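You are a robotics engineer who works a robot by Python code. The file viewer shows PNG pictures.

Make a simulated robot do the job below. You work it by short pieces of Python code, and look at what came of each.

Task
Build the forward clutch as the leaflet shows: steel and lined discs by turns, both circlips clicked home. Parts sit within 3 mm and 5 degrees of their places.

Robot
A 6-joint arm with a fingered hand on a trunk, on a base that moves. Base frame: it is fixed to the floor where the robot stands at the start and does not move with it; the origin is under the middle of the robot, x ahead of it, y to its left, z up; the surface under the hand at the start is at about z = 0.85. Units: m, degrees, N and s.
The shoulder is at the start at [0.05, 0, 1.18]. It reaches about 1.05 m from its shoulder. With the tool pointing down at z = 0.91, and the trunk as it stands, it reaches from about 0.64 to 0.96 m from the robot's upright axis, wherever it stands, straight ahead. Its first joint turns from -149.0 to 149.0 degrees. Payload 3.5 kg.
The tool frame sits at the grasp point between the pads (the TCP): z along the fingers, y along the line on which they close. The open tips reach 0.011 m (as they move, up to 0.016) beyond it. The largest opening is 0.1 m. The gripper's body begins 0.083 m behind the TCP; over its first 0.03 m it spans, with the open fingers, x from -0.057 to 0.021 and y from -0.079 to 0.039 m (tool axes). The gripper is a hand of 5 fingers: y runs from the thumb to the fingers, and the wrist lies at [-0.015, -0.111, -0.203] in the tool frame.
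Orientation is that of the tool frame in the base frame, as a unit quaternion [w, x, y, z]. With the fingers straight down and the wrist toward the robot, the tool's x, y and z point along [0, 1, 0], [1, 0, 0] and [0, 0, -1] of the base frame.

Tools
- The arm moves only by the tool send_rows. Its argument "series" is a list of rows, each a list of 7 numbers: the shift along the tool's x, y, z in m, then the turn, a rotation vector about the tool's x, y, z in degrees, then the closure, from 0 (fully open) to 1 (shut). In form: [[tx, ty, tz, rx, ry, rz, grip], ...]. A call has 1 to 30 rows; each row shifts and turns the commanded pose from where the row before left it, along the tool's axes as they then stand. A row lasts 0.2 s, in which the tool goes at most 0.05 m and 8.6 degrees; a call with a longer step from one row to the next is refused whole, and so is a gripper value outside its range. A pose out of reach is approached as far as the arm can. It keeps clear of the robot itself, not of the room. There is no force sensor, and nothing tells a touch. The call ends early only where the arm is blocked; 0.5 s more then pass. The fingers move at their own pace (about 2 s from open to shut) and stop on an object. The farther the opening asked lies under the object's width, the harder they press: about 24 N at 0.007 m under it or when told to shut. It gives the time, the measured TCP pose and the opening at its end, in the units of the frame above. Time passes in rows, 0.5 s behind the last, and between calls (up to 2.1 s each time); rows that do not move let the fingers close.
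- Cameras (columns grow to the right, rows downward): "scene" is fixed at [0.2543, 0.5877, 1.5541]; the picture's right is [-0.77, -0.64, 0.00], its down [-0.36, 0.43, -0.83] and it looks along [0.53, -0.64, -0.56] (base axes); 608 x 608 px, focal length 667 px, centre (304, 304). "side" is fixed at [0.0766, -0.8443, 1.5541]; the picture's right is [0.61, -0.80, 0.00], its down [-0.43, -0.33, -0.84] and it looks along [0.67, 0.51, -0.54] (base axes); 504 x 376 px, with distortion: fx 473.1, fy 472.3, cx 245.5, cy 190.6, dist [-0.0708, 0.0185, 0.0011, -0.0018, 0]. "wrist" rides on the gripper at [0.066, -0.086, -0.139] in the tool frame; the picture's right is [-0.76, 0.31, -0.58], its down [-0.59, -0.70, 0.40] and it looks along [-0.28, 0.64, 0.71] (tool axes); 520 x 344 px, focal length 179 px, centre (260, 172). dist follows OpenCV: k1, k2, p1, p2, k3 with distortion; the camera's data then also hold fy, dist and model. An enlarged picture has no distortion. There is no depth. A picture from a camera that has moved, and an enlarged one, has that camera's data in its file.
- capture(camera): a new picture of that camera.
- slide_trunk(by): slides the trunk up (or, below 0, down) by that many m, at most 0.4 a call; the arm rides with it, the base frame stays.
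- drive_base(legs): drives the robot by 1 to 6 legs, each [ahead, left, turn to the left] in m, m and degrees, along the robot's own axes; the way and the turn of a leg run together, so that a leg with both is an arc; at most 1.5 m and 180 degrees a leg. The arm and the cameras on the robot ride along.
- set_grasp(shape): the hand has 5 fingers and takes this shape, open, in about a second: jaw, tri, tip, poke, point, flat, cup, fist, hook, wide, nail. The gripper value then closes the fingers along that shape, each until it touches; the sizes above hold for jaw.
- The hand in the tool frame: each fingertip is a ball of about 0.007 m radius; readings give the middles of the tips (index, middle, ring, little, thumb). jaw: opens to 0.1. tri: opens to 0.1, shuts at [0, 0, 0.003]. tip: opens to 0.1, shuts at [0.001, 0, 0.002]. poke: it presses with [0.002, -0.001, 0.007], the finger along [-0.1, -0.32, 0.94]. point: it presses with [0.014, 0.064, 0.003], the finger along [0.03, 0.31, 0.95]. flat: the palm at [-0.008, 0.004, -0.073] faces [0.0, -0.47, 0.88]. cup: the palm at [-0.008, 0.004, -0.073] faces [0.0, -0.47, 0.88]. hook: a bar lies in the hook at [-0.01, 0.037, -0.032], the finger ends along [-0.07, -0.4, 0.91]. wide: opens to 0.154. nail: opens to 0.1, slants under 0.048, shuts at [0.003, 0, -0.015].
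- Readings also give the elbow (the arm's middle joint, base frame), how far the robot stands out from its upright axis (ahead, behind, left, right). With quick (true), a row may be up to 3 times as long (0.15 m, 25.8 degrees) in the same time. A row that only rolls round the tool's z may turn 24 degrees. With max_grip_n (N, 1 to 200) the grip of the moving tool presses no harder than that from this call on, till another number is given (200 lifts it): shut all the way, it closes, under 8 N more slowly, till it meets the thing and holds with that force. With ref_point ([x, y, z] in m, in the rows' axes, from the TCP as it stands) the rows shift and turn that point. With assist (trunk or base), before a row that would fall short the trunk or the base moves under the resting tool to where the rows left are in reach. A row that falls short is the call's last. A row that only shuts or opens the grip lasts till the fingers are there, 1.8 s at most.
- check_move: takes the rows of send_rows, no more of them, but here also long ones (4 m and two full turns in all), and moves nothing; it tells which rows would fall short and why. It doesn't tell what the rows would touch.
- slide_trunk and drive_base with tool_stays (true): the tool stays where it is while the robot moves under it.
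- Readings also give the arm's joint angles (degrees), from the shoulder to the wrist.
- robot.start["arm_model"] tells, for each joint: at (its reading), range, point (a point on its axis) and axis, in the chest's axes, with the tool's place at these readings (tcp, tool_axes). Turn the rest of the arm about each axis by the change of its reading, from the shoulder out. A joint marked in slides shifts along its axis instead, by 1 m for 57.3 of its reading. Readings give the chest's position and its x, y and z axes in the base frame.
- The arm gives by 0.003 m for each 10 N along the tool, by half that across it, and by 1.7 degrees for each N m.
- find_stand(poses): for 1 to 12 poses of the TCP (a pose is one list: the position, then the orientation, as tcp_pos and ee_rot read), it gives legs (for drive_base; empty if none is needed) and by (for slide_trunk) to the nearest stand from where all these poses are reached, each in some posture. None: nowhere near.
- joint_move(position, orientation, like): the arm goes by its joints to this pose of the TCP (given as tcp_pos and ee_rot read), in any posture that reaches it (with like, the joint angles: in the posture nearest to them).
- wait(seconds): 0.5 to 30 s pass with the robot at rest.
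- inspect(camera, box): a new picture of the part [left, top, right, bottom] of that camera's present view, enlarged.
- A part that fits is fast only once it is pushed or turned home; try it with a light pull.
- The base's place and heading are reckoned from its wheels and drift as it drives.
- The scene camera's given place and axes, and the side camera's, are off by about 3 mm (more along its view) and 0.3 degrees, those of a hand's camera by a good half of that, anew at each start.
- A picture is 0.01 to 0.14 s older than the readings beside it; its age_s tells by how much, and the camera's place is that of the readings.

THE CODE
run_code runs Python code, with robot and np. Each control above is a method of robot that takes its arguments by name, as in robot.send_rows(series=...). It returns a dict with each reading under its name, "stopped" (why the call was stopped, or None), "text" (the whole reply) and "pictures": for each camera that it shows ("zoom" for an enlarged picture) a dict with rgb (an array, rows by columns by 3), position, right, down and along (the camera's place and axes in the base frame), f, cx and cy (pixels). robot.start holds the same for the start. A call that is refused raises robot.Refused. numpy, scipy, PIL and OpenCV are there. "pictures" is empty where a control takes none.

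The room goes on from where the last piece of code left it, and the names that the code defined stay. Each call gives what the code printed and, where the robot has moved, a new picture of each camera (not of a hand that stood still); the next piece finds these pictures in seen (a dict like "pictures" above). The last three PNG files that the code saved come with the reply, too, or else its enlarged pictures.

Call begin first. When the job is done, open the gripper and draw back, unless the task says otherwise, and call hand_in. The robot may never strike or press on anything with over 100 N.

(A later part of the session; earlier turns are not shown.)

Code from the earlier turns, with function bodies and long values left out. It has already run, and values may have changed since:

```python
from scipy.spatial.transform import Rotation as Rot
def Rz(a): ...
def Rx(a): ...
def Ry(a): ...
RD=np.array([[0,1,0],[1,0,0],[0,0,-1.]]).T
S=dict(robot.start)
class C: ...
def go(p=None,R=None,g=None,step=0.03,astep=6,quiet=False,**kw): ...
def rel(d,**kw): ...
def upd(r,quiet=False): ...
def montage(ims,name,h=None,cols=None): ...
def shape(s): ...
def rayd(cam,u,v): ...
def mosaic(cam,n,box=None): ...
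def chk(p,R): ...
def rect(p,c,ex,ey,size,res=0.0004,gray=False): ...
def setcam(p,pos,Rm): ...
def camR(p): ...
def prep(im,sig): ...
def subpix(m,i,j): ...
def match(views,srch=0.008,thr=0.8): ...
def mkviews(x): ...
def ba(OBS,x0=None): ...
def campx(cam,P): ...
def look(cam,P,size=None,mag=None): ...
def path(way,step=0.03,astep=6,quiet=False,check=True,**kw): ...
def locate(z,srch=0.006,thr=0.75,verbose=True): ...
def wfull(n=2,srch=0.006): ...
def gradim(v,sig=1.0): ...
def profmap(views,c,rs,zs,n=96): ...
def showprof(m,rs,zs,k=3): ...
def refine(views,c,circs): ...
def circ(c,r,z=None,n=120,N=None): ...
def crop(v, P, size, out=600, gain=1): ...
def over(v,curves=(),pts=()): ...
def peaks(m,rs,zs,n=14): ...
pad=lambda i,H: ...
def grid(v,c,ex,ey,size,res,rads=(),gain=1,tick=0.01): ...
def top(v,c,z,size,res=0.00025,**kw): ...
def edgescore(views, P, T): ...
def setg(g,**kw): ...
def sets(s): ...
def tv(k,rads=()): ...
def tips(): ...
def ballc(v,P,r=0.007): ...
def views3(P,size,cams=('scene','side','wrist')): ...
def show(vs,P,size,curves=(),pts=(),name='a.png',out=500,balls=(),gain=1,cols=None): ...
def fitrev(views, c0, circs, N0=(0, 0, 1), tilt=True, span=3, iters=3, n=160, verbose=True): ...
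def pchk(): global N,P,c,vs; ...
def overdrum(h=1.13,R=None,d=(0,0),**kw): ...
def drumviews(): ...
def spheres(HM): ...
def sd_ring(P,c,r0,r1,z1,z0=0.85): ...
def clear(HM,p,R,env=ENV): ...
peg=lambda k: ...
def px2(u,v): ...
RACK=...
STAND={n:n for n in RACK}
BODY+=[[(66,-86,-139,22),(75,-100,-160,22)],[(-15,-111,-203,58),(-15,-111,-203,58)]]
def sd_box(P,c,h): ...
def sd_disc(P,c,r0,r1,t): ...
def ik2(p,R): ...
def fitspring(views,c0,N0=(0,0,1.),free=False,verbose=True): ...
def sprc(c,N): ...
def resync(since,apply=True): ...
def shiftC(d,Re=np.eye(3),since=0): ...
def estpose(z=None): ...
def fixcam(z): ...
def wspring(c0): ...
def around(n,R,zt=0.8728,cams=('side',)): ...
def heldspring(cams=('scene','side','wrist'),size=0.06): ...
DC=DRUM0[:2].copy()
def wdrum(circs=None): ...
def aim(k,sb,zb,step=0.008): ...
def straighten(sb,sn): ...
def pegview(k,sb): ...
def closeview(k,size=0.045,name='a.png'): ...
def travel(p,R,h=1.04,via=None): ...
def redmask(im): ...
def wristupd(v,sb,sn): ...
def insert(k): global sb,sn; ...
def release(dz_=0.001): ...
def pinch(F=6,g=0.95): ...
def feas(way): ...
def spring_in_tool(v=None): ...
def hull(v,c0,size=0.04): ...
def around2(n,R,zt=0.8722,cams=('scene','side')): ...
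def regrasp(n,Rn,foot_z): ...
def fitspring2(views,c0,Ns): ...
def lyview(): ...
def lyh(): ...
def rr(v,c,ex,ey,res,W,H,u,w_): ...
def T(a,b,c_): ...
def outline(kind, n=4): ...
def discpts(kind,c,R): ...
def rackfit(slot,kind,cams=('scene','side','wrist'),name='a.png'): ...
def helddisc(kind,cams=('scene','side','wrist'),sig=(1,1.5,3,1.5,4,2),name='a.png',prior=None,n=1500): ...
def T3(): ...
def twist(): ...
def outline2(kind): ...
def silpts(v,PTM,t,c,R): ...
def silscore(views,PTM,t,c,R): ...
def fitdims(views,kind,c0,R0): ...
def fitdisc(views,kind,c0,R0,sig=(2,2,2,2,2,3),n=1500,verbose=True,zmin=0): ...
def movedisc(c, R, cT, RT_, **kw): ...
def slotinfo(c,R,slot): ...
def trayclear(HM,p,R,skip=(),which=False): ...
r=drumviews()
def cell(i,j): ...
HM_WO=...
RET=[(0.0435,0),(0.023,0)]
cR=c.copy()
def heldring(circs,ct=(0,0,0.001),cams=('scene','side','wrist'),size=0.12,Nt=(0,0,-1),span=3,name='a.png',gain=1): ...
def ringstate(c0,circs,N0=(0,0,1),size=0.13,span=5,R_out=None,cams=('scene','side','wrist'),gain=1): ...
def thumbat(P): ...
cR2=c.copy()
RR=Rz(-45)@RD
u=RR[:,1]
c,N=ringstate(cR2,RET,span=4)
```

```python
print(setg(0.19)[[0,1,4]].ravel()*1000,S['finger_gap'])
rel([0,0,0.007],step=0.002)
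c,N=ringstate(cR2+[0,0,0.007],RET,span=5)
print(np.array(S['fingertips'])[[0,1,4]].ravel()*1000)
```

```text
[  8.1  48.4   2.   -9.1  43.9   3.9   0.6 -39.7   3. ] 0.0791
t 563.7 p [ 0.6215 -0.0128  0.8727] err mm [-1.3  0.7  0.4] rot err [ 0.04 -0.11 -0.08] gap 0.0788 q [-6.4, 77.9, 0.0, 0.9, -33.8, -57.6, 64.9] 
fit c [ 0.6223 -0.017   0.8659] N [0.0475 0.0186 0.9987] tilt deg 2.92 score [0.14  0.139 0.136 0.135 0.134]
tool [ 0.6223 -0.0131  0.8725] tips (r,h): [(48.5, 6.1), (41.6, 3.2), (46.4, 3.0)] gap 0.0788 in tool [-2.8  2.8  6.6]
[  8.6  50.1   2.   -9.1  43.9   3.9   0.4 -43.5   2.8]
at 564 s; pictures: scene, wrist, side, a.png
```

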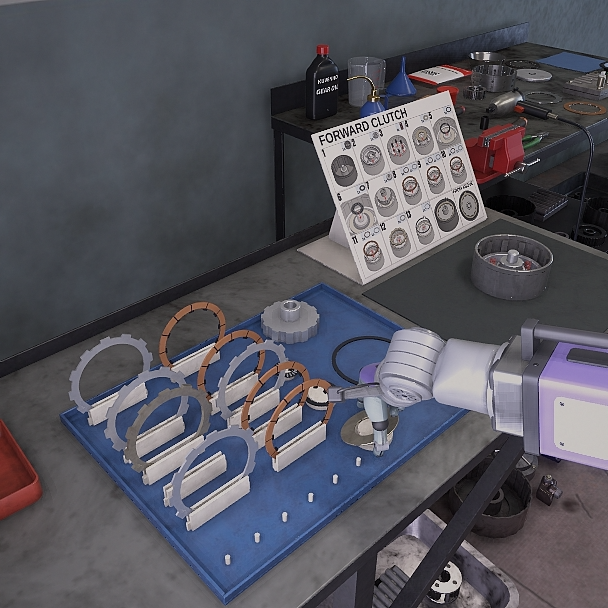

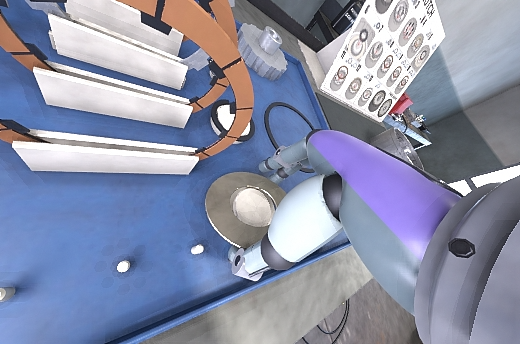

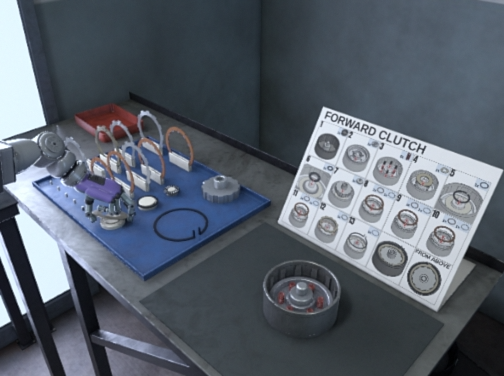

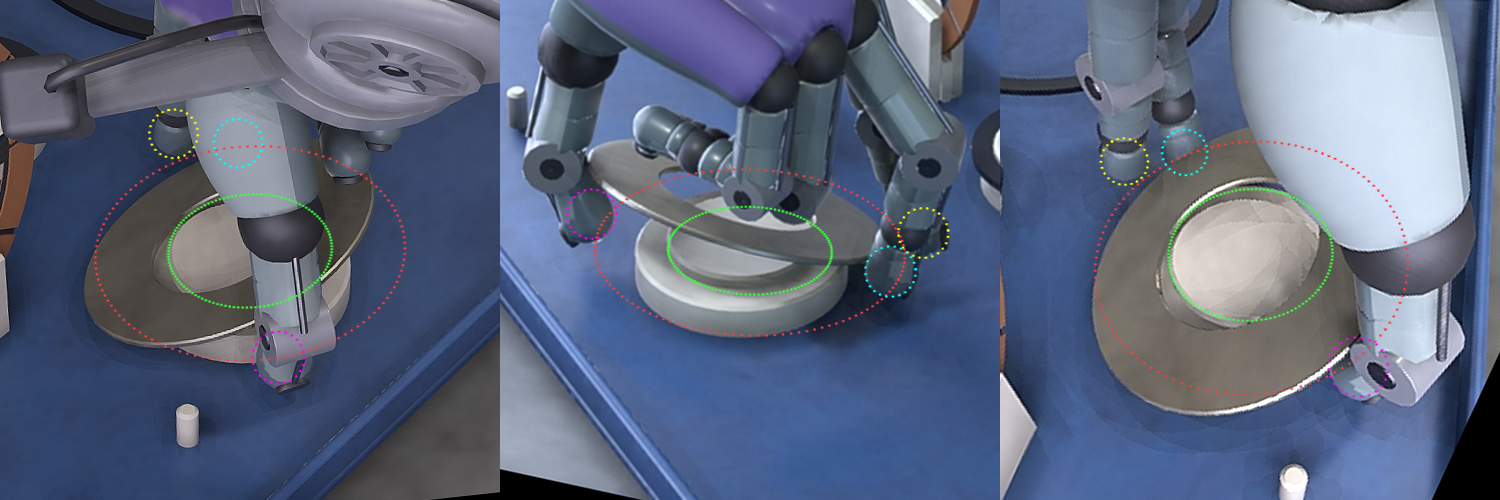

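```python
xr=RR[:,0]
best=None
vs=views3(cR2+[0,0,0.01],0.13)
for a in (15,25,35):
  for b in (0,8):
    N0=np.array([0,0,1.])+xr*np.tan(np.radians(a))+u*np.tan(np.radians(b))
    c,N=fitrev(vs,cR2+[0,0,0.012],RET,N0=N0/np.linalg.norm(N0),span=7)
    sc=edgescore(vs,*[np.vstack(x) for x in zip(*[(circ(c,r_,N=N,n=160)[:-1],np.diff(circ(c,r_,N=N,n=160),axis=0)/np.linalg.norm(np.diff(circ(c,r_,N=N,n=160),axis=0),axis=1)[:,None]) for r_,_ in RET])])
    if best is None or sc>best[0]: best=(sc,c,N)
_,c,N=best
c,N=ringstate(c,RET,N0=N,span=2)
```

```text
fit c [ 0.622  -0.0145  0.8736] N [0.3018 0.0602 0.9515] tilt deg 17.92 score [0.146 0.142 0.142 0.139 0.136]
fit c [ 0.6246 -0.0076  0.8774] N [0.4028 0.0844 0.9114] tilt deg 24.3 score [0.197 0.197 0.196 0.192 0.19 ]
fit c [ 0.6245 -0.008   0.8766] N [0.3811 0.1015 0.9189] tilt deg 23.23 score [0.185 0.148 0.146 0.144 0.143]
fit c [ 0.6248 -0.0082  0.8766] N [0.3969 0.0924 0.9132] tilt deg 24.05 score [0.196 0.194 0.192 0.19  0.176]
fit c [ 0.624  -0.0136  0.8748] N [0.4585 0.3064 0.8342] tilt deg 33.47 score [0.153 0.147 0.147 0.147 0.145]
fit c [ 0.6249 -0.0081  0.8767] N [0.4034 0.0973 0.9098] tilt deg 24.52 score [0.196 0.16  0.158 0.157 0.157]
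fit c [ 0.6246 -0.0075  0.8774] N [0.4034 0.0874 0.9108] tilt deg 24.38 score [0.199 0.199 0.199 0.199 0.199]
tool [ 0.6223 -0.0131  0.8725] tips (r,h): [(52.6, 6.5), (49.3, -2.8), (38.1, -18.0)] gap 0.0788 in tool [ 5.5 -2.4 -4.9]
at 564 s; pictures: a.png
```

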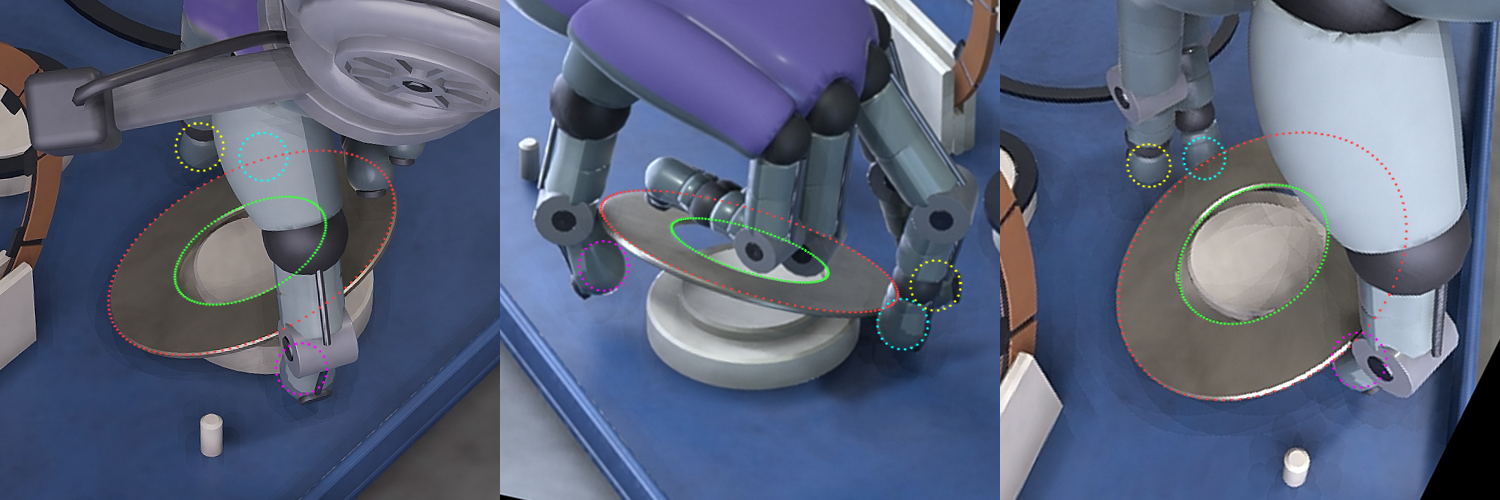

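```python
rel([-0.002,-0.0045,-0.002],step=0.002,quiet=True)
rel([0,-0.001,-0.003],step=0.002,quiet=True)
setg(0.0)
setg(0.0)
c,N=ringstate(cR2,RET,span=7)
```

```text
fit c [ 0.6285 -0.0087  0.8686] N [0.118  0.0677 0.9907] tilt deg 7.82 score [0.234 0.234 0.234 0.234 0.233]
tool [ 0.6198 -0.019   0.8674] tips (r,h): [(57.1, 0.6), (63.1, -5.6), (58.4, -8.1)] gap 0.1002 in tool [13.5 -1.1 -1.2]
at 567 s; pictures: scene, wrist, side, a.png
```

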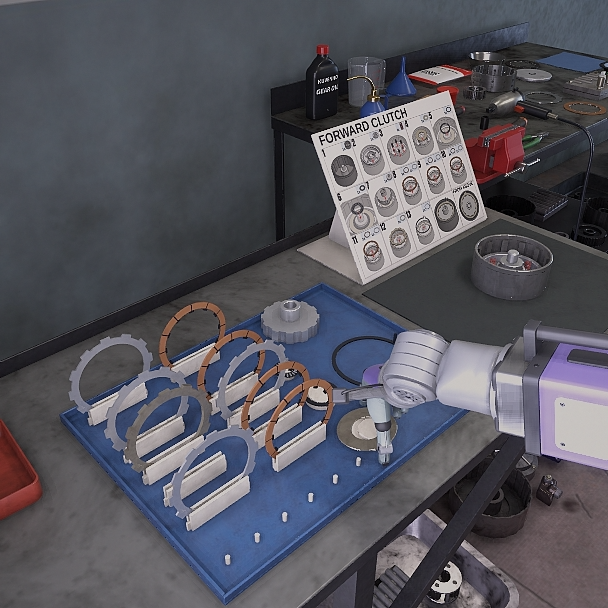

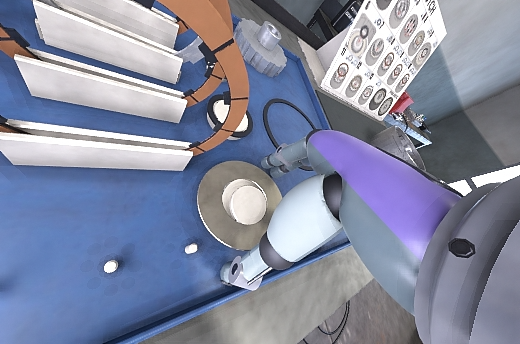

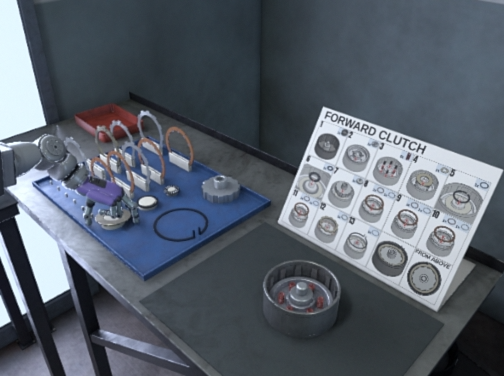

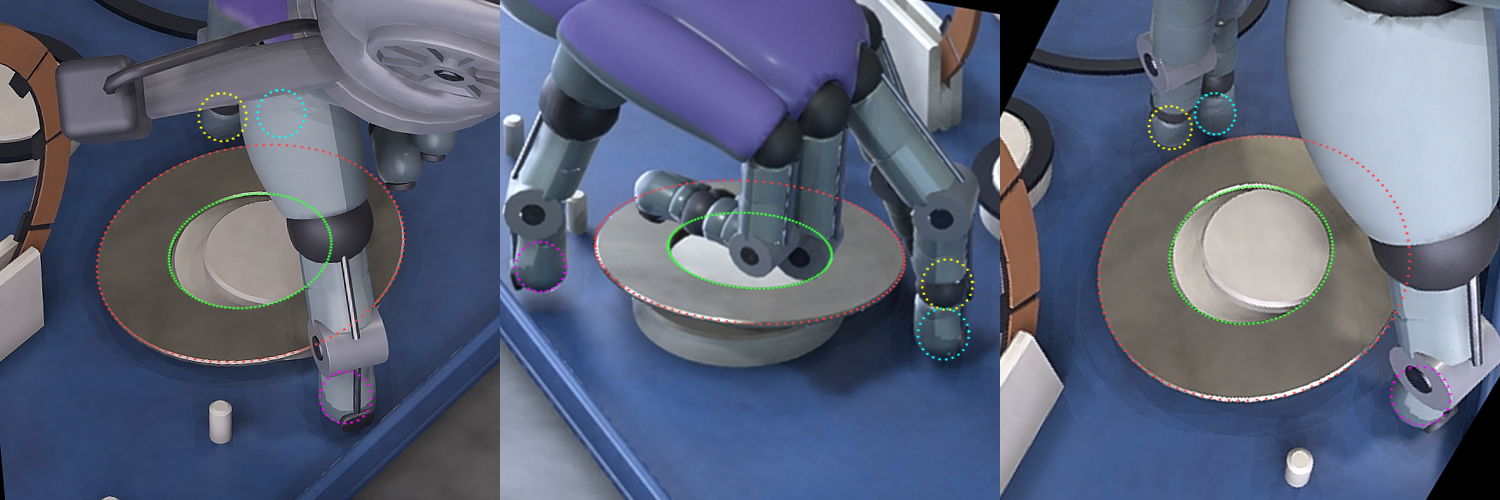

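```python
cT,NT=c.copy(),N.copy()
def ringgrasp(c,N,yaw,roll,depth=0.0035,t=0.0023,pitch=0,tz=0.003):
    R0=Rz(yaw)@RD
    A=Rot.align_vectors([N],[[0,0,1.]])[0].as_matrix()
    R=A@R0@Ry(roll)@Rx(pitch)
    p=c-N*(t/2+depth)-R@np.array([0,0,tz])
    return p,R
TIPS87=np.array([[8.7,49,2.0],[-9,49,3.9],[0,-50,3]])*1e-3
for yaw in (-40,-45,-50):
  for roll in (-6,0,6):
    p,R=ringgrasp(cT,NT,yaw,roll)
    T_=p+TIPS87@R.T
    print(yaw,roll,np.round(T_[:,2],4),np.round((T_-cT)@NT*1000+1.15,1),trayclear(HM_WO,p+[0,0,0.006],R,skip=('retainer',),which=True),ik2(p,R))
for roll in (-6,):
    p,R=ringgrasp(cR,np.array([0,0,1.]),-45,roll);T_=p+TIPS87@R.T
    print(np.round(T_[:,2],4),trayclear(HM_WO,p+[0,0,0.02],R,skip=('retainer',),which=True),ik2(p,R))
def tc2(HM,p,R,skip=()):
    s=spheres(HM+BODY);P=p+s[:,:3]@R.T;o={}
    for n,c in RACK.items():
        k=STAND.get(n)
        if k and k not in skip: o[k]=(sd_disc(P,np.r_[c,0.918 if k[0]=='L' else 0.9225],0.0485 if k[0]=='L' else 0.052,0.0625 if k[0]=='L' else 0.067,0.006 if k=='PP' else 0.004)-s[:,3]).min()
    k=min(o,key=o.get);return k,round(o[k]*1000,1)
for yaw in (-40,-45): print(tc2(HM_WO,*ringgrasp(cT,NT,yaw,-6)),tc2(HM_WO,*ringgrasp(cR,np.array([0,0,1.]),yaw,-6)))
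```

```text
-40 -6 [0.8607 0.8629 0.8664] [-3.4 -3.5 -3.5] ('floor', 7.9) ([-9, 79, 0, 3, -36, -67, 55], 0.0)
-40 0 [0.8616 0.862  0.8664] [-2.5 -4.4 -3.5] ('floor', 6.8) ([-7, 78, 0, 2, -33, -62, 56], 0.0)
-40 6 [0.8625 0.861  0.8664] [-1.6 -5.3 -3.5] ('floor', 5.6) ([-6, 78, 0, 2, -30, -57, 57], 0.0)
-45 -6 [0.8612 0.8635 0.8658] [-3.4 -3.5 -3.5] ('floor', 8.5) ([-9, 79, 0, 4, -38, -71, 60], 0.0)
-45 0 [0.8621 0.8626 0.8658] [-2.5 -4.4 -3.5] ('floor', 7.5) ([-8, 79, 0, 3, -35, -65, 62], 0.0)
-45 6 [0.863  0.8616 0.8658] [-1.6 -5.3 -3.5] ('floor', 6.3) ([-7, 78, 0, 2, -32, -60, 63], 0.0)
-50 -6 [0.8618 0.8641 0.8652] [-3.4 -3.5 -3.5] ('floor', 9.2) ([-10, 79, 0, 4, -39, -74, 65], 0.0)
-50 0 [0.8627 0.8632 0.8652] [-2.5 -4.4 -3.5] ('floor', 8.1) ([-9, 79, 0, 3, -37, -69, 67], 0.0)
-50 6 [0.8636 0.8622 0.8652] [-1.6 -5.3 -3.5] ('floor', 7.0) ([-8, 78, 0, 2, -34, -63, 69], 0.0)
[0.8623 0.8622 0.8622] ('floor', 21.2) ([-8, 78, 0, 2, -37, -63, 64], 0.0)
('L1', np.float64(10.3)) ('L1', np.float64(28.1))
('L1', np.float64(10.5)) ('L1', np.float64(29.1))
at 567 s; pictures: none, as the robot has not moved
```

```python
p,R=ringgrasp(cT,NT,-45,-6)
rel([0,0,0.02],step=0.01,quiet=True)
go(p+[0,0,0.02],R,step=0.01,quiet=True)
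go(p,R,step=0.005)
pe,Re=estpose();print((pe-p)*1000)
for i in range(3): print(setg(0.2,max_grip_n=2.5)[[0,1,4]].ravel()*1000,S['finger_gap'],S['t'])
c,N=ringstate(cT,RET,N0=NT,span=4)
```

```text
t 570.0 p [ 0.628  -0.0089  0.8661] err mm [-0.5 -0.3 -0.8] rot err [0.24 0.25 0.08] gap 0.1002 q [-9.3, 78.6, 0.0, 3.7, -37.4, -70.5, 59.9] 
[-0.3462 -0.2631 -0.3793]
[  9.   49.4   2.5  -9.   48.3   3.7   0.2 -48.7   4. ] 0.0782 571.4
[  9.   49.4   2.5  -9.   48.3   3.7   0.2 -48.7   4. ] 0.0826 572.1
[  9.   49.4   2.5  -9.1  46.8   3.6  -0.3 -48.    2.6] 0.0816 572.6
fit c [ 0.6287 -0.0079  0.8689] N [0.1385 0.0827 0.9869] tilt deg 9.28 score [0.234 0.234 0.234 0.233 0.231]
tool [ 0.6282 -0.0088  0.8667] tips (r,h): [(50.4, -5.5), (48.2, -5.2), (47.7, -5.0)] gap 0.0816 in tool [ 0.5 -0.4 -2.4]
at 573 s; pictures: scene, wrist, side, a.png
```

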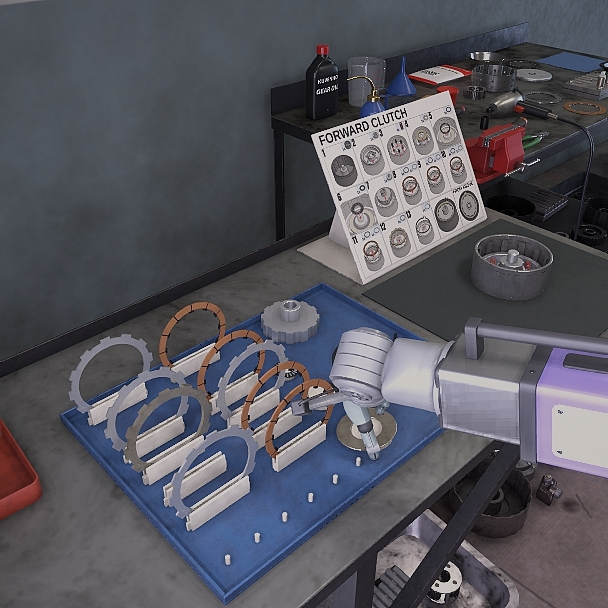

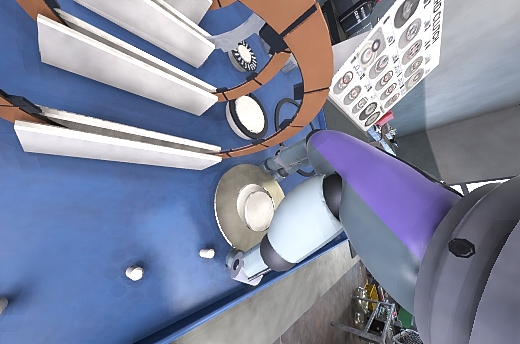

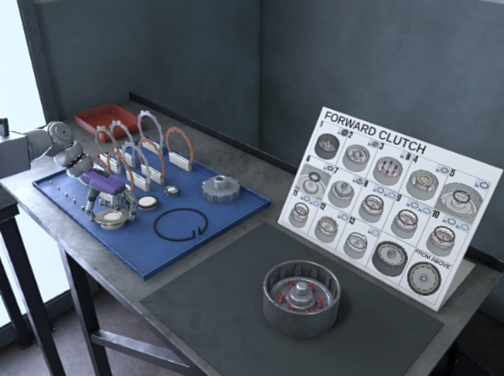

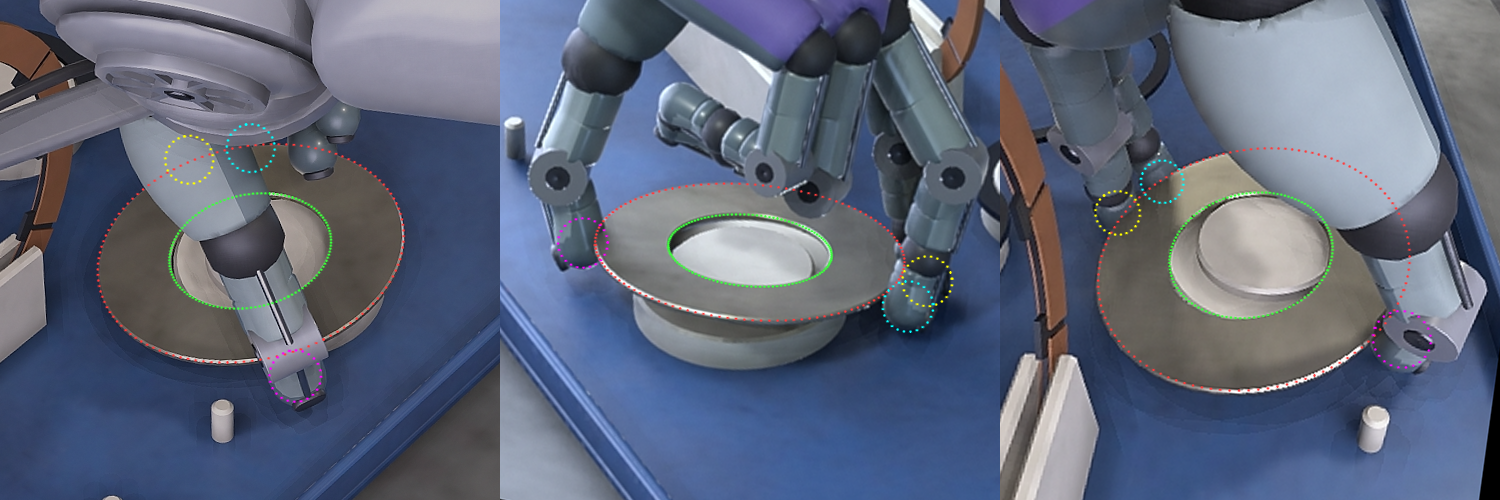

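```python
A=Rot.align_vectors([[0,0,1.]],[N])[0].as_matrix()
go(C.p+[0,0,0.006],A@C.R,step=0.003,astep=3)
c,N=ringstate(c+[0,0,0.006],RET,span=5)
print(np.array(S['fingertips'])[[0,1,4]].ravel()*1000)
```

```text
t 573.7 p [ 0.6275 -0.008   0.8735] err mm [-1.   0.6  0.6] rot err [-0.13  0.34  0.22] gap 0.0813 q [-8.1, 78.5, 0.0, 2.0, -36.0, -62.4, 63.9] 
fit c [ 0.6286 -0.0069  0.8754] N [0.0614 0.0628 0.9961] tilt deg 5.04 score [0.221 0.221 0.221 0.219 0.218]
tool [ 0.628  -0.0083  0.8736] tips (r,h): [(50.6, -4.4), (48.5, -5.6), (47.4, -4.7)] gap 0.0813 in tool [ 1.2 -0.6 -2. ]
[  9.   49.4   2.5  -9.1  46.8   3.6  -0.3 -48.    2.6]
at 574 s; pictures: scene, wrist, side, a.png
```

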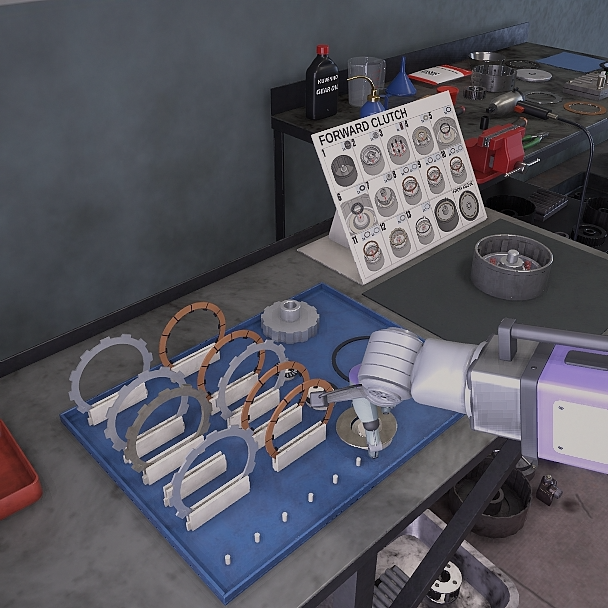

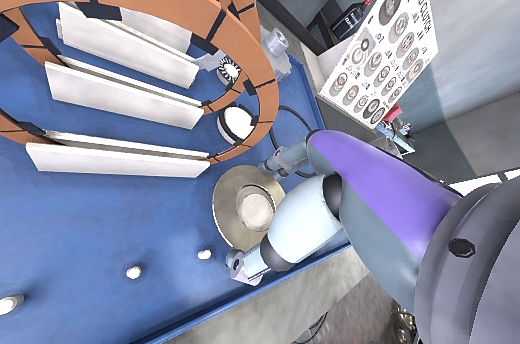

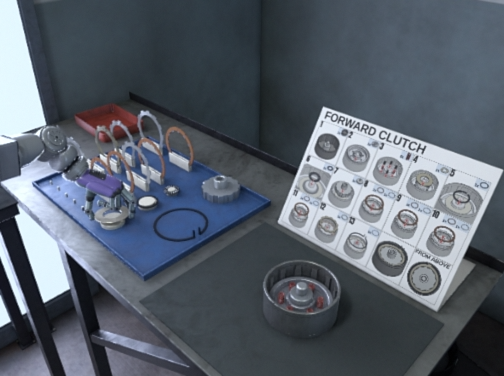

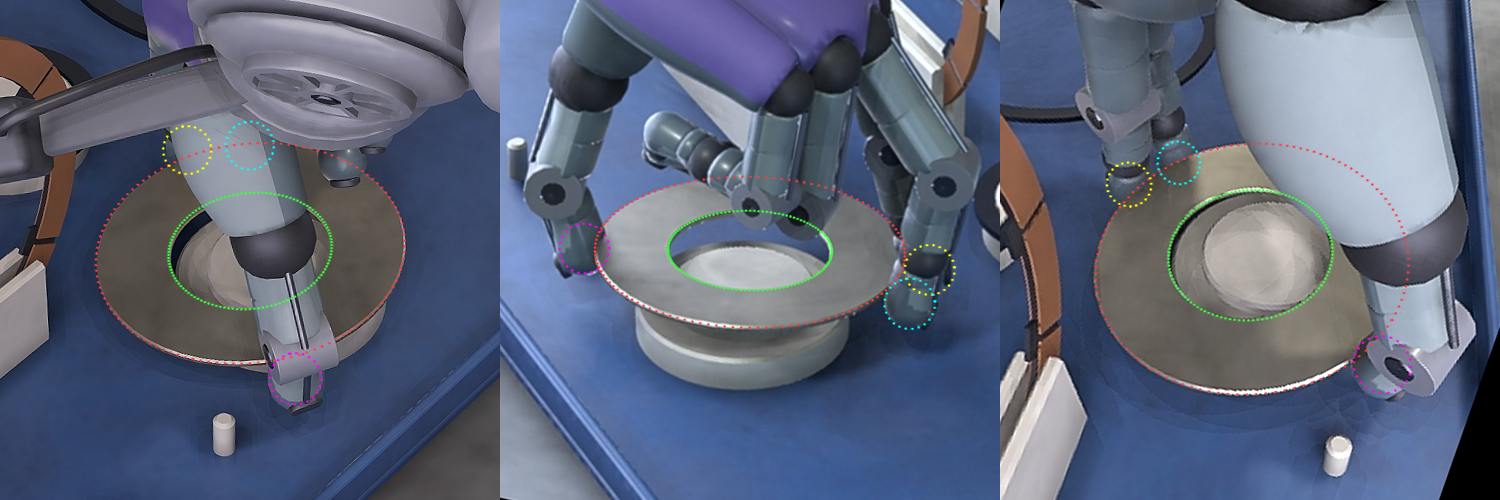

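```python
upd(robot.wait(seconds=3),True)
c,N=ringstate(c,RET,N0=N,span=5)
print(np.array(S['fingertips'])[[0,1,4]].ravel()*1000)
```

```text
fit c [ 0.6283 -0.007   0.8755] N [0.0655 0.0663 0.9956] tilt deg 5.35 score [0.221 0.221 0.22  0.22  0.218]
tool [ 0.628  -0.0084  0.8735] tips (r,h): [(49.2, -4.1), (48.6, -5.8), (48.6, -6.1)] gap 0.0816 in tool [ 1.1 -0.7 -2.1]
[  8.6  47.9   2.1  -9.1  46.8   3.6   0.1 -49.3   3.9]
at 577 s; pictures: scene, wrist, side, a.png
```

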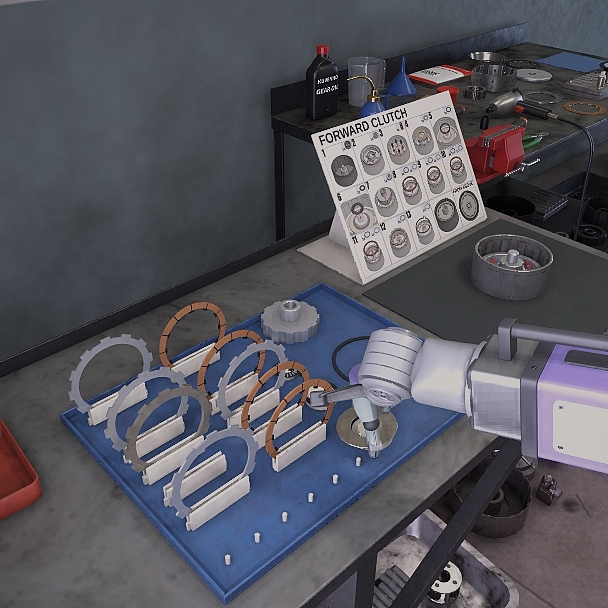

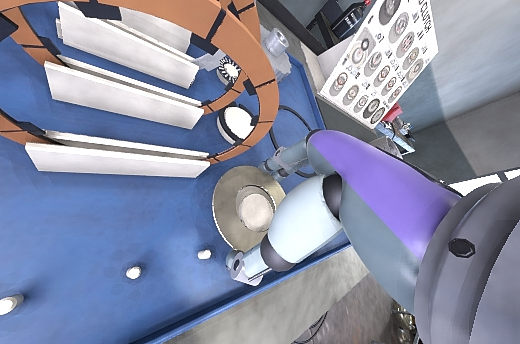

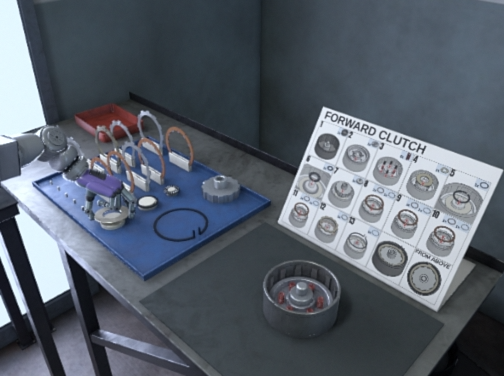

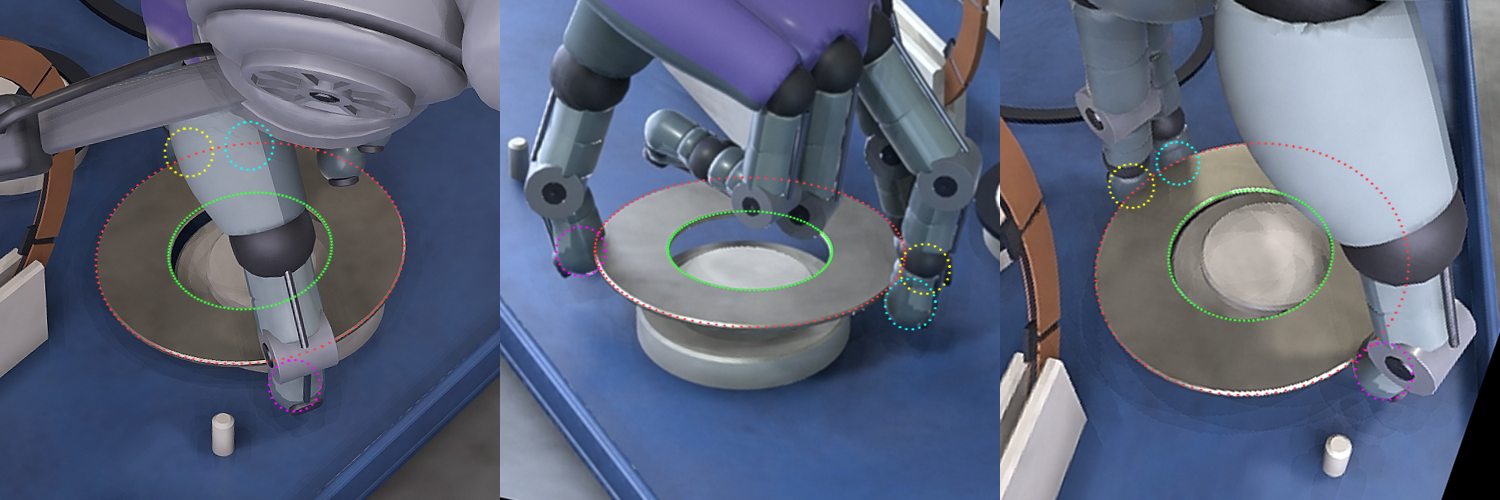

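```python
DVS=r
A=Rot.align_vectors([[0,0,1.]],[N])[0].as_matrix()
R1_=A@C.R;R2__=Rz(8)@R1_
t0=S['t']
path([(np.array([0.632,-0.012,0.90]),R1_,C.g),(np.array([0.66,-0.12,0.95]),R1_,C.g),(np.array([0.67,-0.35,0.955]),R2__,C.g),(np.r_[DC,0.95],R2__,C.g)],step=0.016,astep=2)
c,N,ct,Nt=heldring(RET,ct=(0.001,-0.0007,-0.002),Nt=C.R.T@[0,0,1.])
montage([top(v,DC,0.911,0.16,res=0.0003,rads=(0.063,0.0675),gain=1.6) for v in DVS],'b.png')
```

```text
t 586.0 p [ 0.6585 -0.534   0.9491] err mm [ 0.  -0.7 -0.9] rot err [-0.06  0.23 -0.17] gap 0.0805 q [43.3, 87.8, 0.0, 12.5, 5.4, -51.1, -7.9] 
fit c [ 0.6594 -0.5323  0.9524] N [0.073  0.0636 0.9953] tilt deg 5.56 score [0.22  0.22  0.219 0.218 0.218]
in tool [ 1.7  0.  -3. ] [ 0.107  0.021 -0.994] tips [  8.6  47.9   2.1  -9.1  46.8   3.6   0.4 -48.1   2.9] gap 0.0805
at 586 s; pictures: scene, wrist, side, a.png, b.png
```

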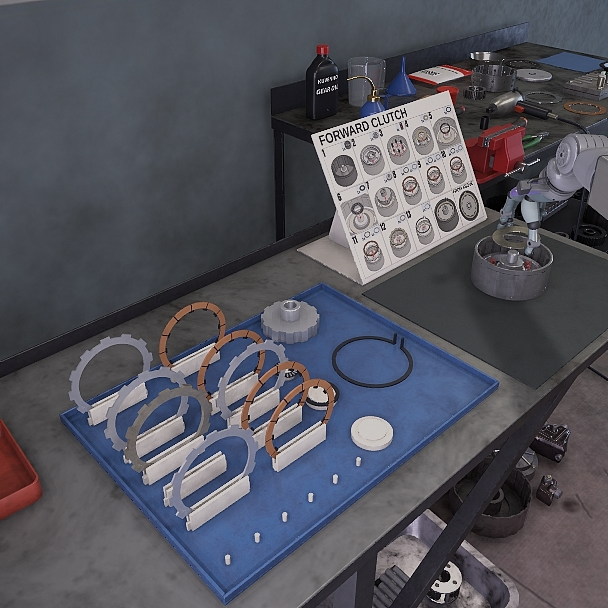

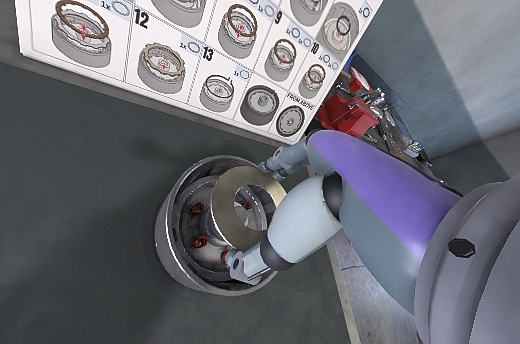

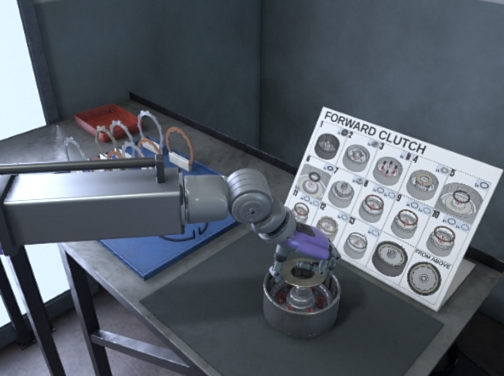

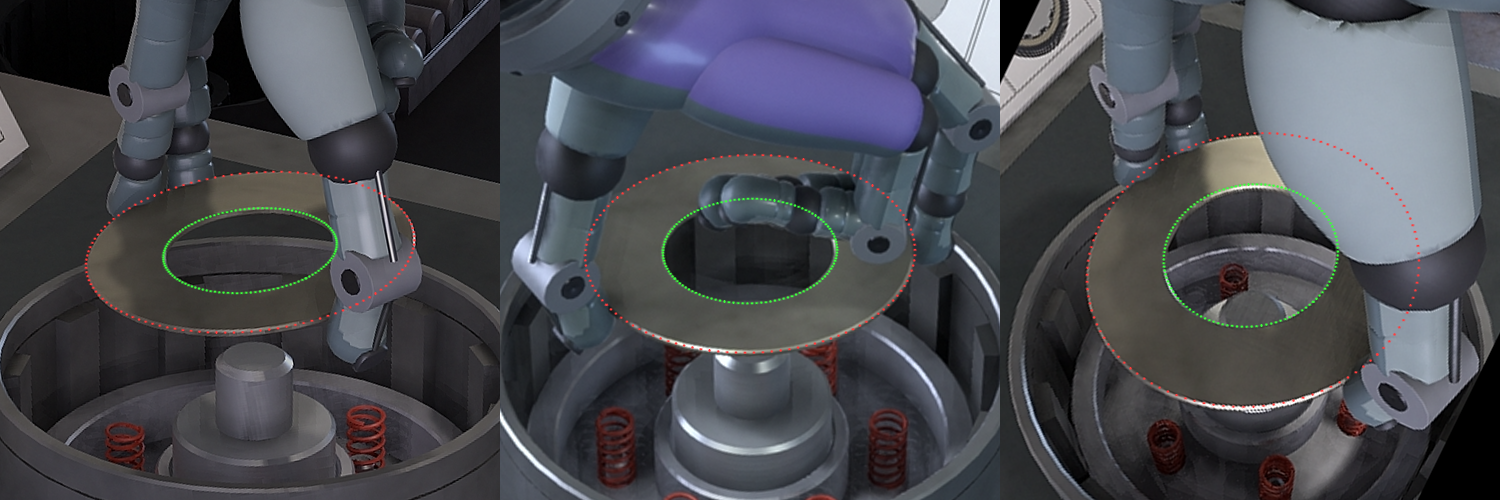

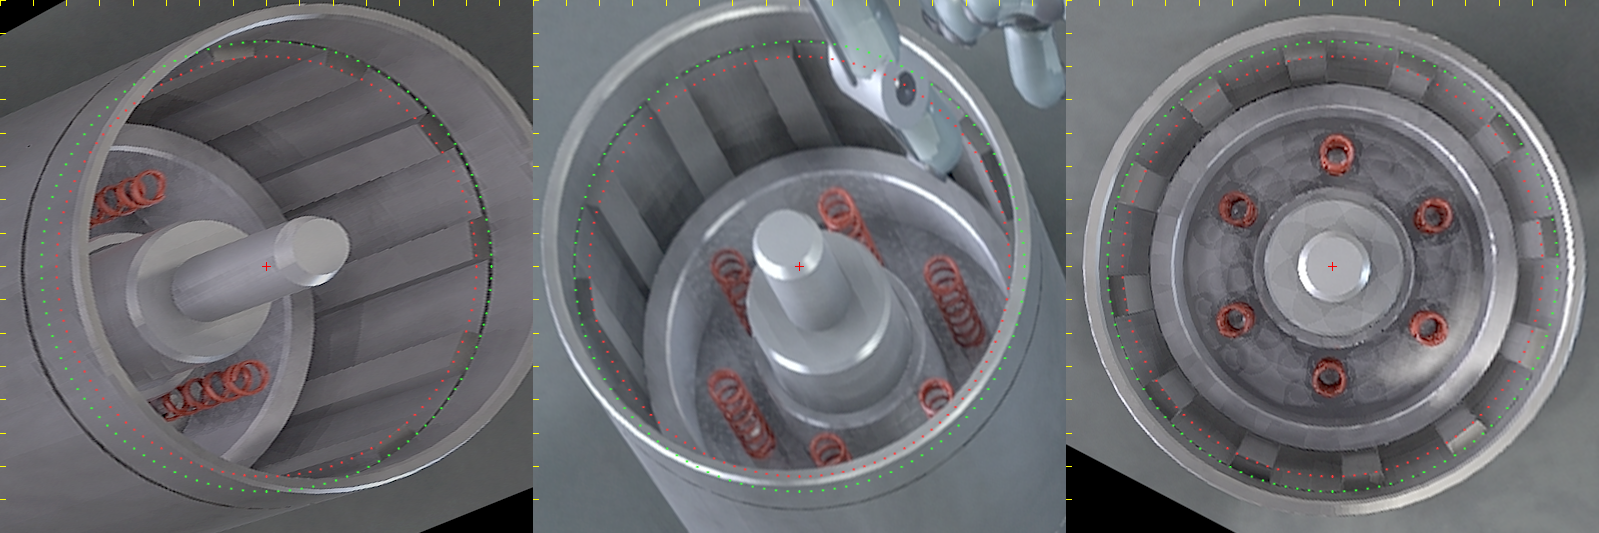

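```python
def movering(c,N,cT,NT=(0,0,1.),**kw):
    p,Rt=estpose();A=Rot.align_vectors([NT],[N])[0].as_matrix()
    return go(C.p+(np.array(cT)+A@(p-c)-p),A@C.R,**kw)
movering(c,N,np.r_[DC,0.93],step=0.012,astep=3,quiet=True)
rel([0,0,-0.023],step=0.008)
c,N,ct,Nt=heldring(RET,ct=ct,Nt=Nt,gain=1.3)
print((c[:2]-DC)*1000)
```

```text
t 587.8 p [ 0.6563 -0.5332  0.9043] err mm [-1.5  0.9 -0.1] rot err [ 0.08  0.16 -0.05] gap 0.0805 q [45.0, 83.6, 0.0, 12.6, 13.4, -46.9, -11.7] 
fit c [ 0.6577 -0.5322  0.9068] N [ 0.0059 -0.0017  1.    ] tilt deg 0.35 score [0.21 0.21 0.21 0.21 0.21]
in tool [ 1.9 -0.4 -2.4] [ 0.109  0.026 -0.994] tips [  8.6  47.9   2.1  -9.1  46.8   3.6   0.4 -48.1   2.9] gap 0.0805
[-0.7946  1.0904]
at 588 s; pictures: scene, wrist, side, a.png
```

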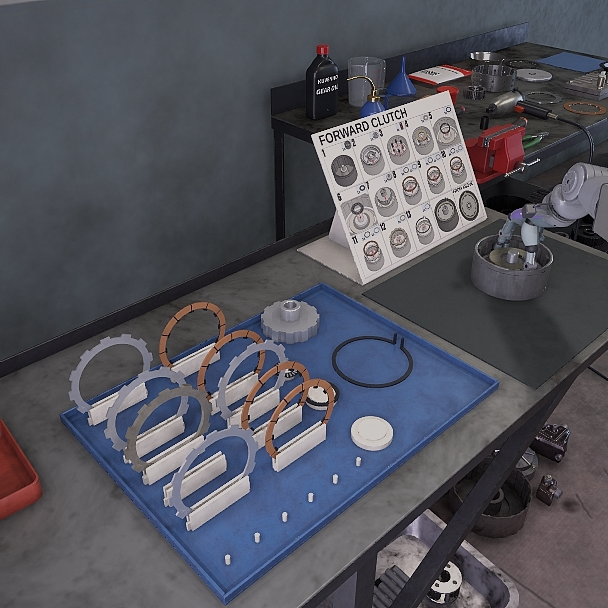

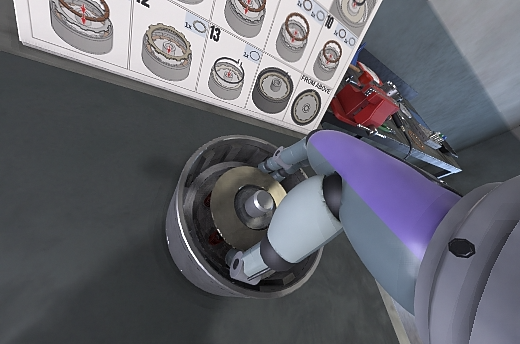

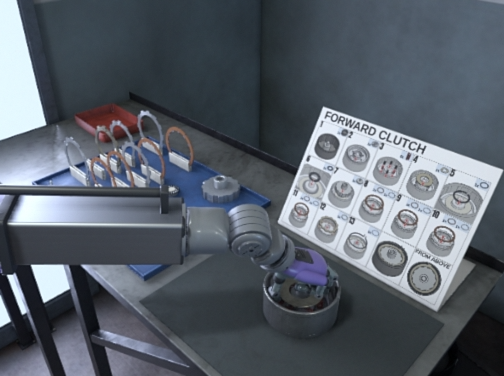

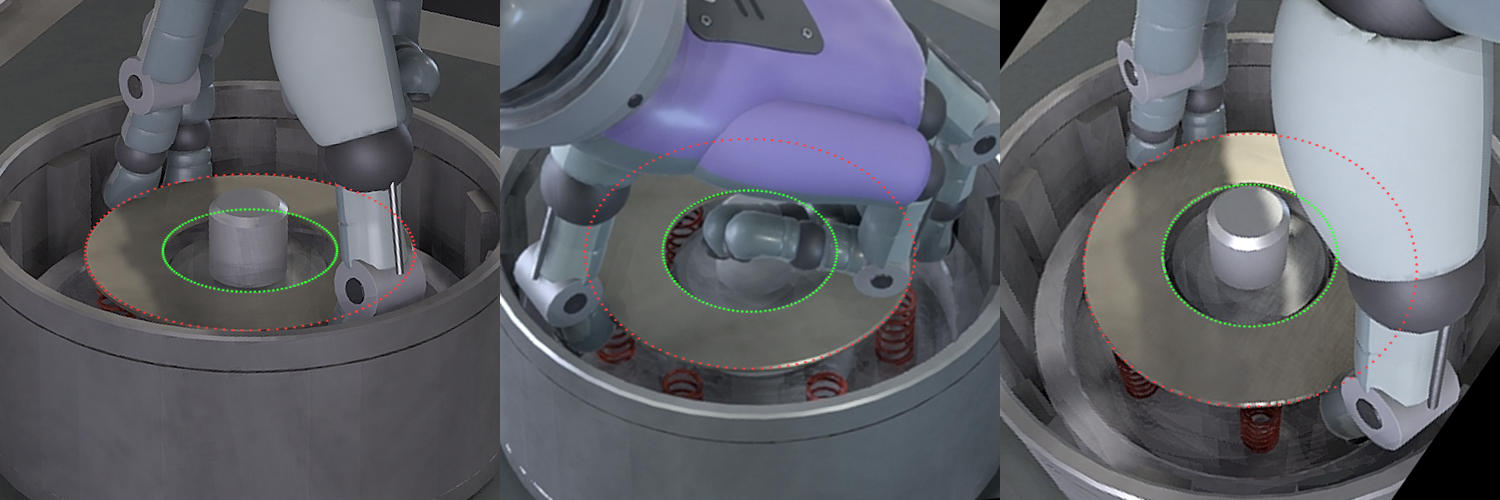

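```python
rel(np.r_[(DC-c[:2])*1.1,-0.002],quiet=True)
rel([0,0,-0.0058],step=0.002)
c,N,ct,Nt=heldring(RET,ct=ct,Nt=Nt,gain=1.3)
print((c[:2]-DC)*1000)
```

```text
t 589.2 p [ 0.6573 -0.5354  0.8959] err mm [-1.4 -0.1 -0.7] rot err [-0.02  0.11 -0.06] gap 0.0805 q [45.1, 83.1, 0.0, 12.8, 13.6, -46.3, -12.0] 
fit c [ 0.6582 -0.5341  0.8996] N [-0.002  -0.038   0.9993] tilt deg 2.18 score [0.195 0.195 0.195 0.194 0.194]
in tool [ 1.9 -0.6 -3.2] [ 0.076  0.043 -0.996] tips [  8.6  47.9   2.1  -9.1  46.8   3.6   0.4 -48.1   2.9] gap 0.0805
[-0.2697 -0.8154]
at 589 s; pictures: scene, wrist, side, a.png
```

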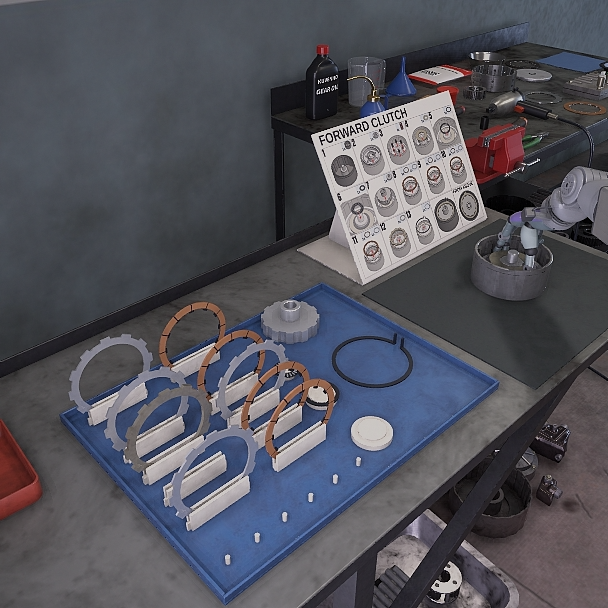

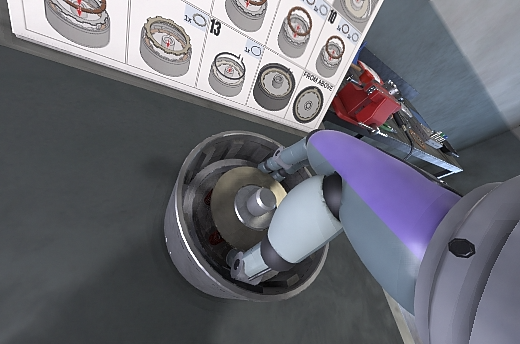

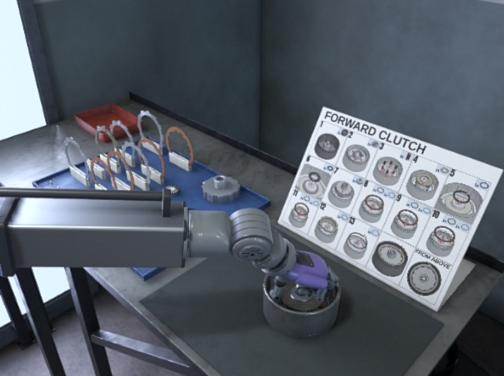

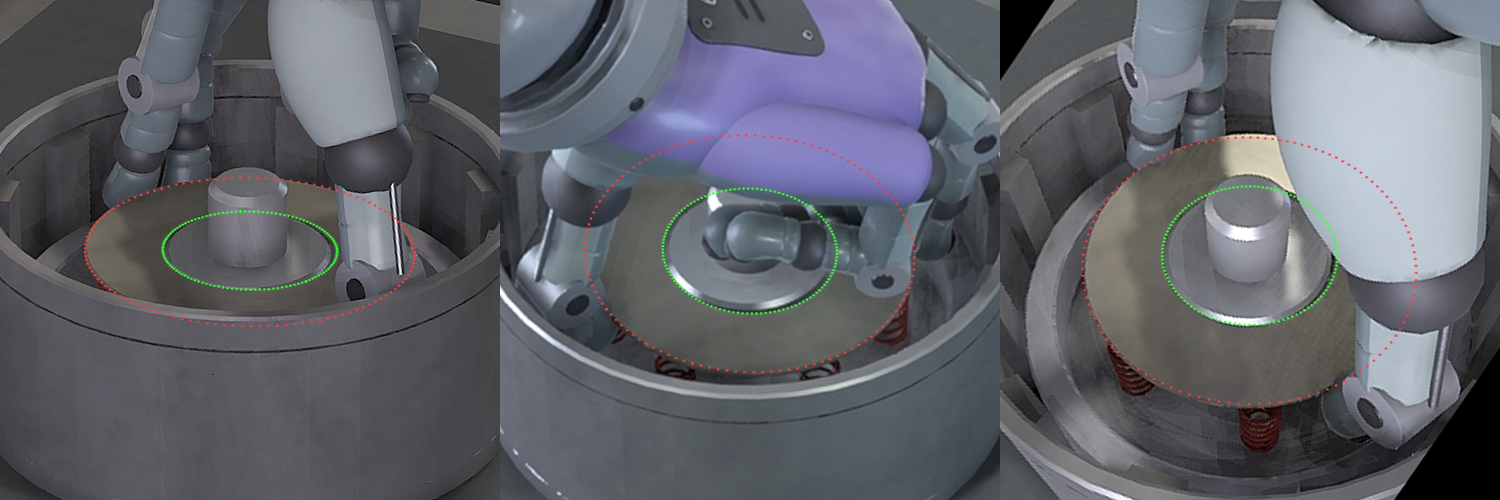

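```python
rel([0.0002,0.0007,-0.0012],quiet=True)
print(setg(0.10)[[0,1,4]].ravel()*1000,S['finger_gap'])
setg(0.10)
c,N=ringstate(np.r_[DC,0.894],RET,span=5,gain=1.3)
```

```text
[  9.1  50.3   0.4  -9.1  50.9   3.9  -0.1 -51.1   3.4] 0.0904
fit c [ 0.6584 -0.5337  0.8923] N [ 0.0116 -0.003   0.9999] tilt deg 0.69 score [0.189 0.189 0.189 0.188 0.186]
tool [ 0.6587 -0.5346  0.8951] tips (r,h): [(51.6, 5.0), (53.2, -0.4), (50.7, -2.2)] gap 0.0892 in tool [ 0.2 -0.8  2.7]
at 592 s; pictures: scene, wrist, side, a.png
```

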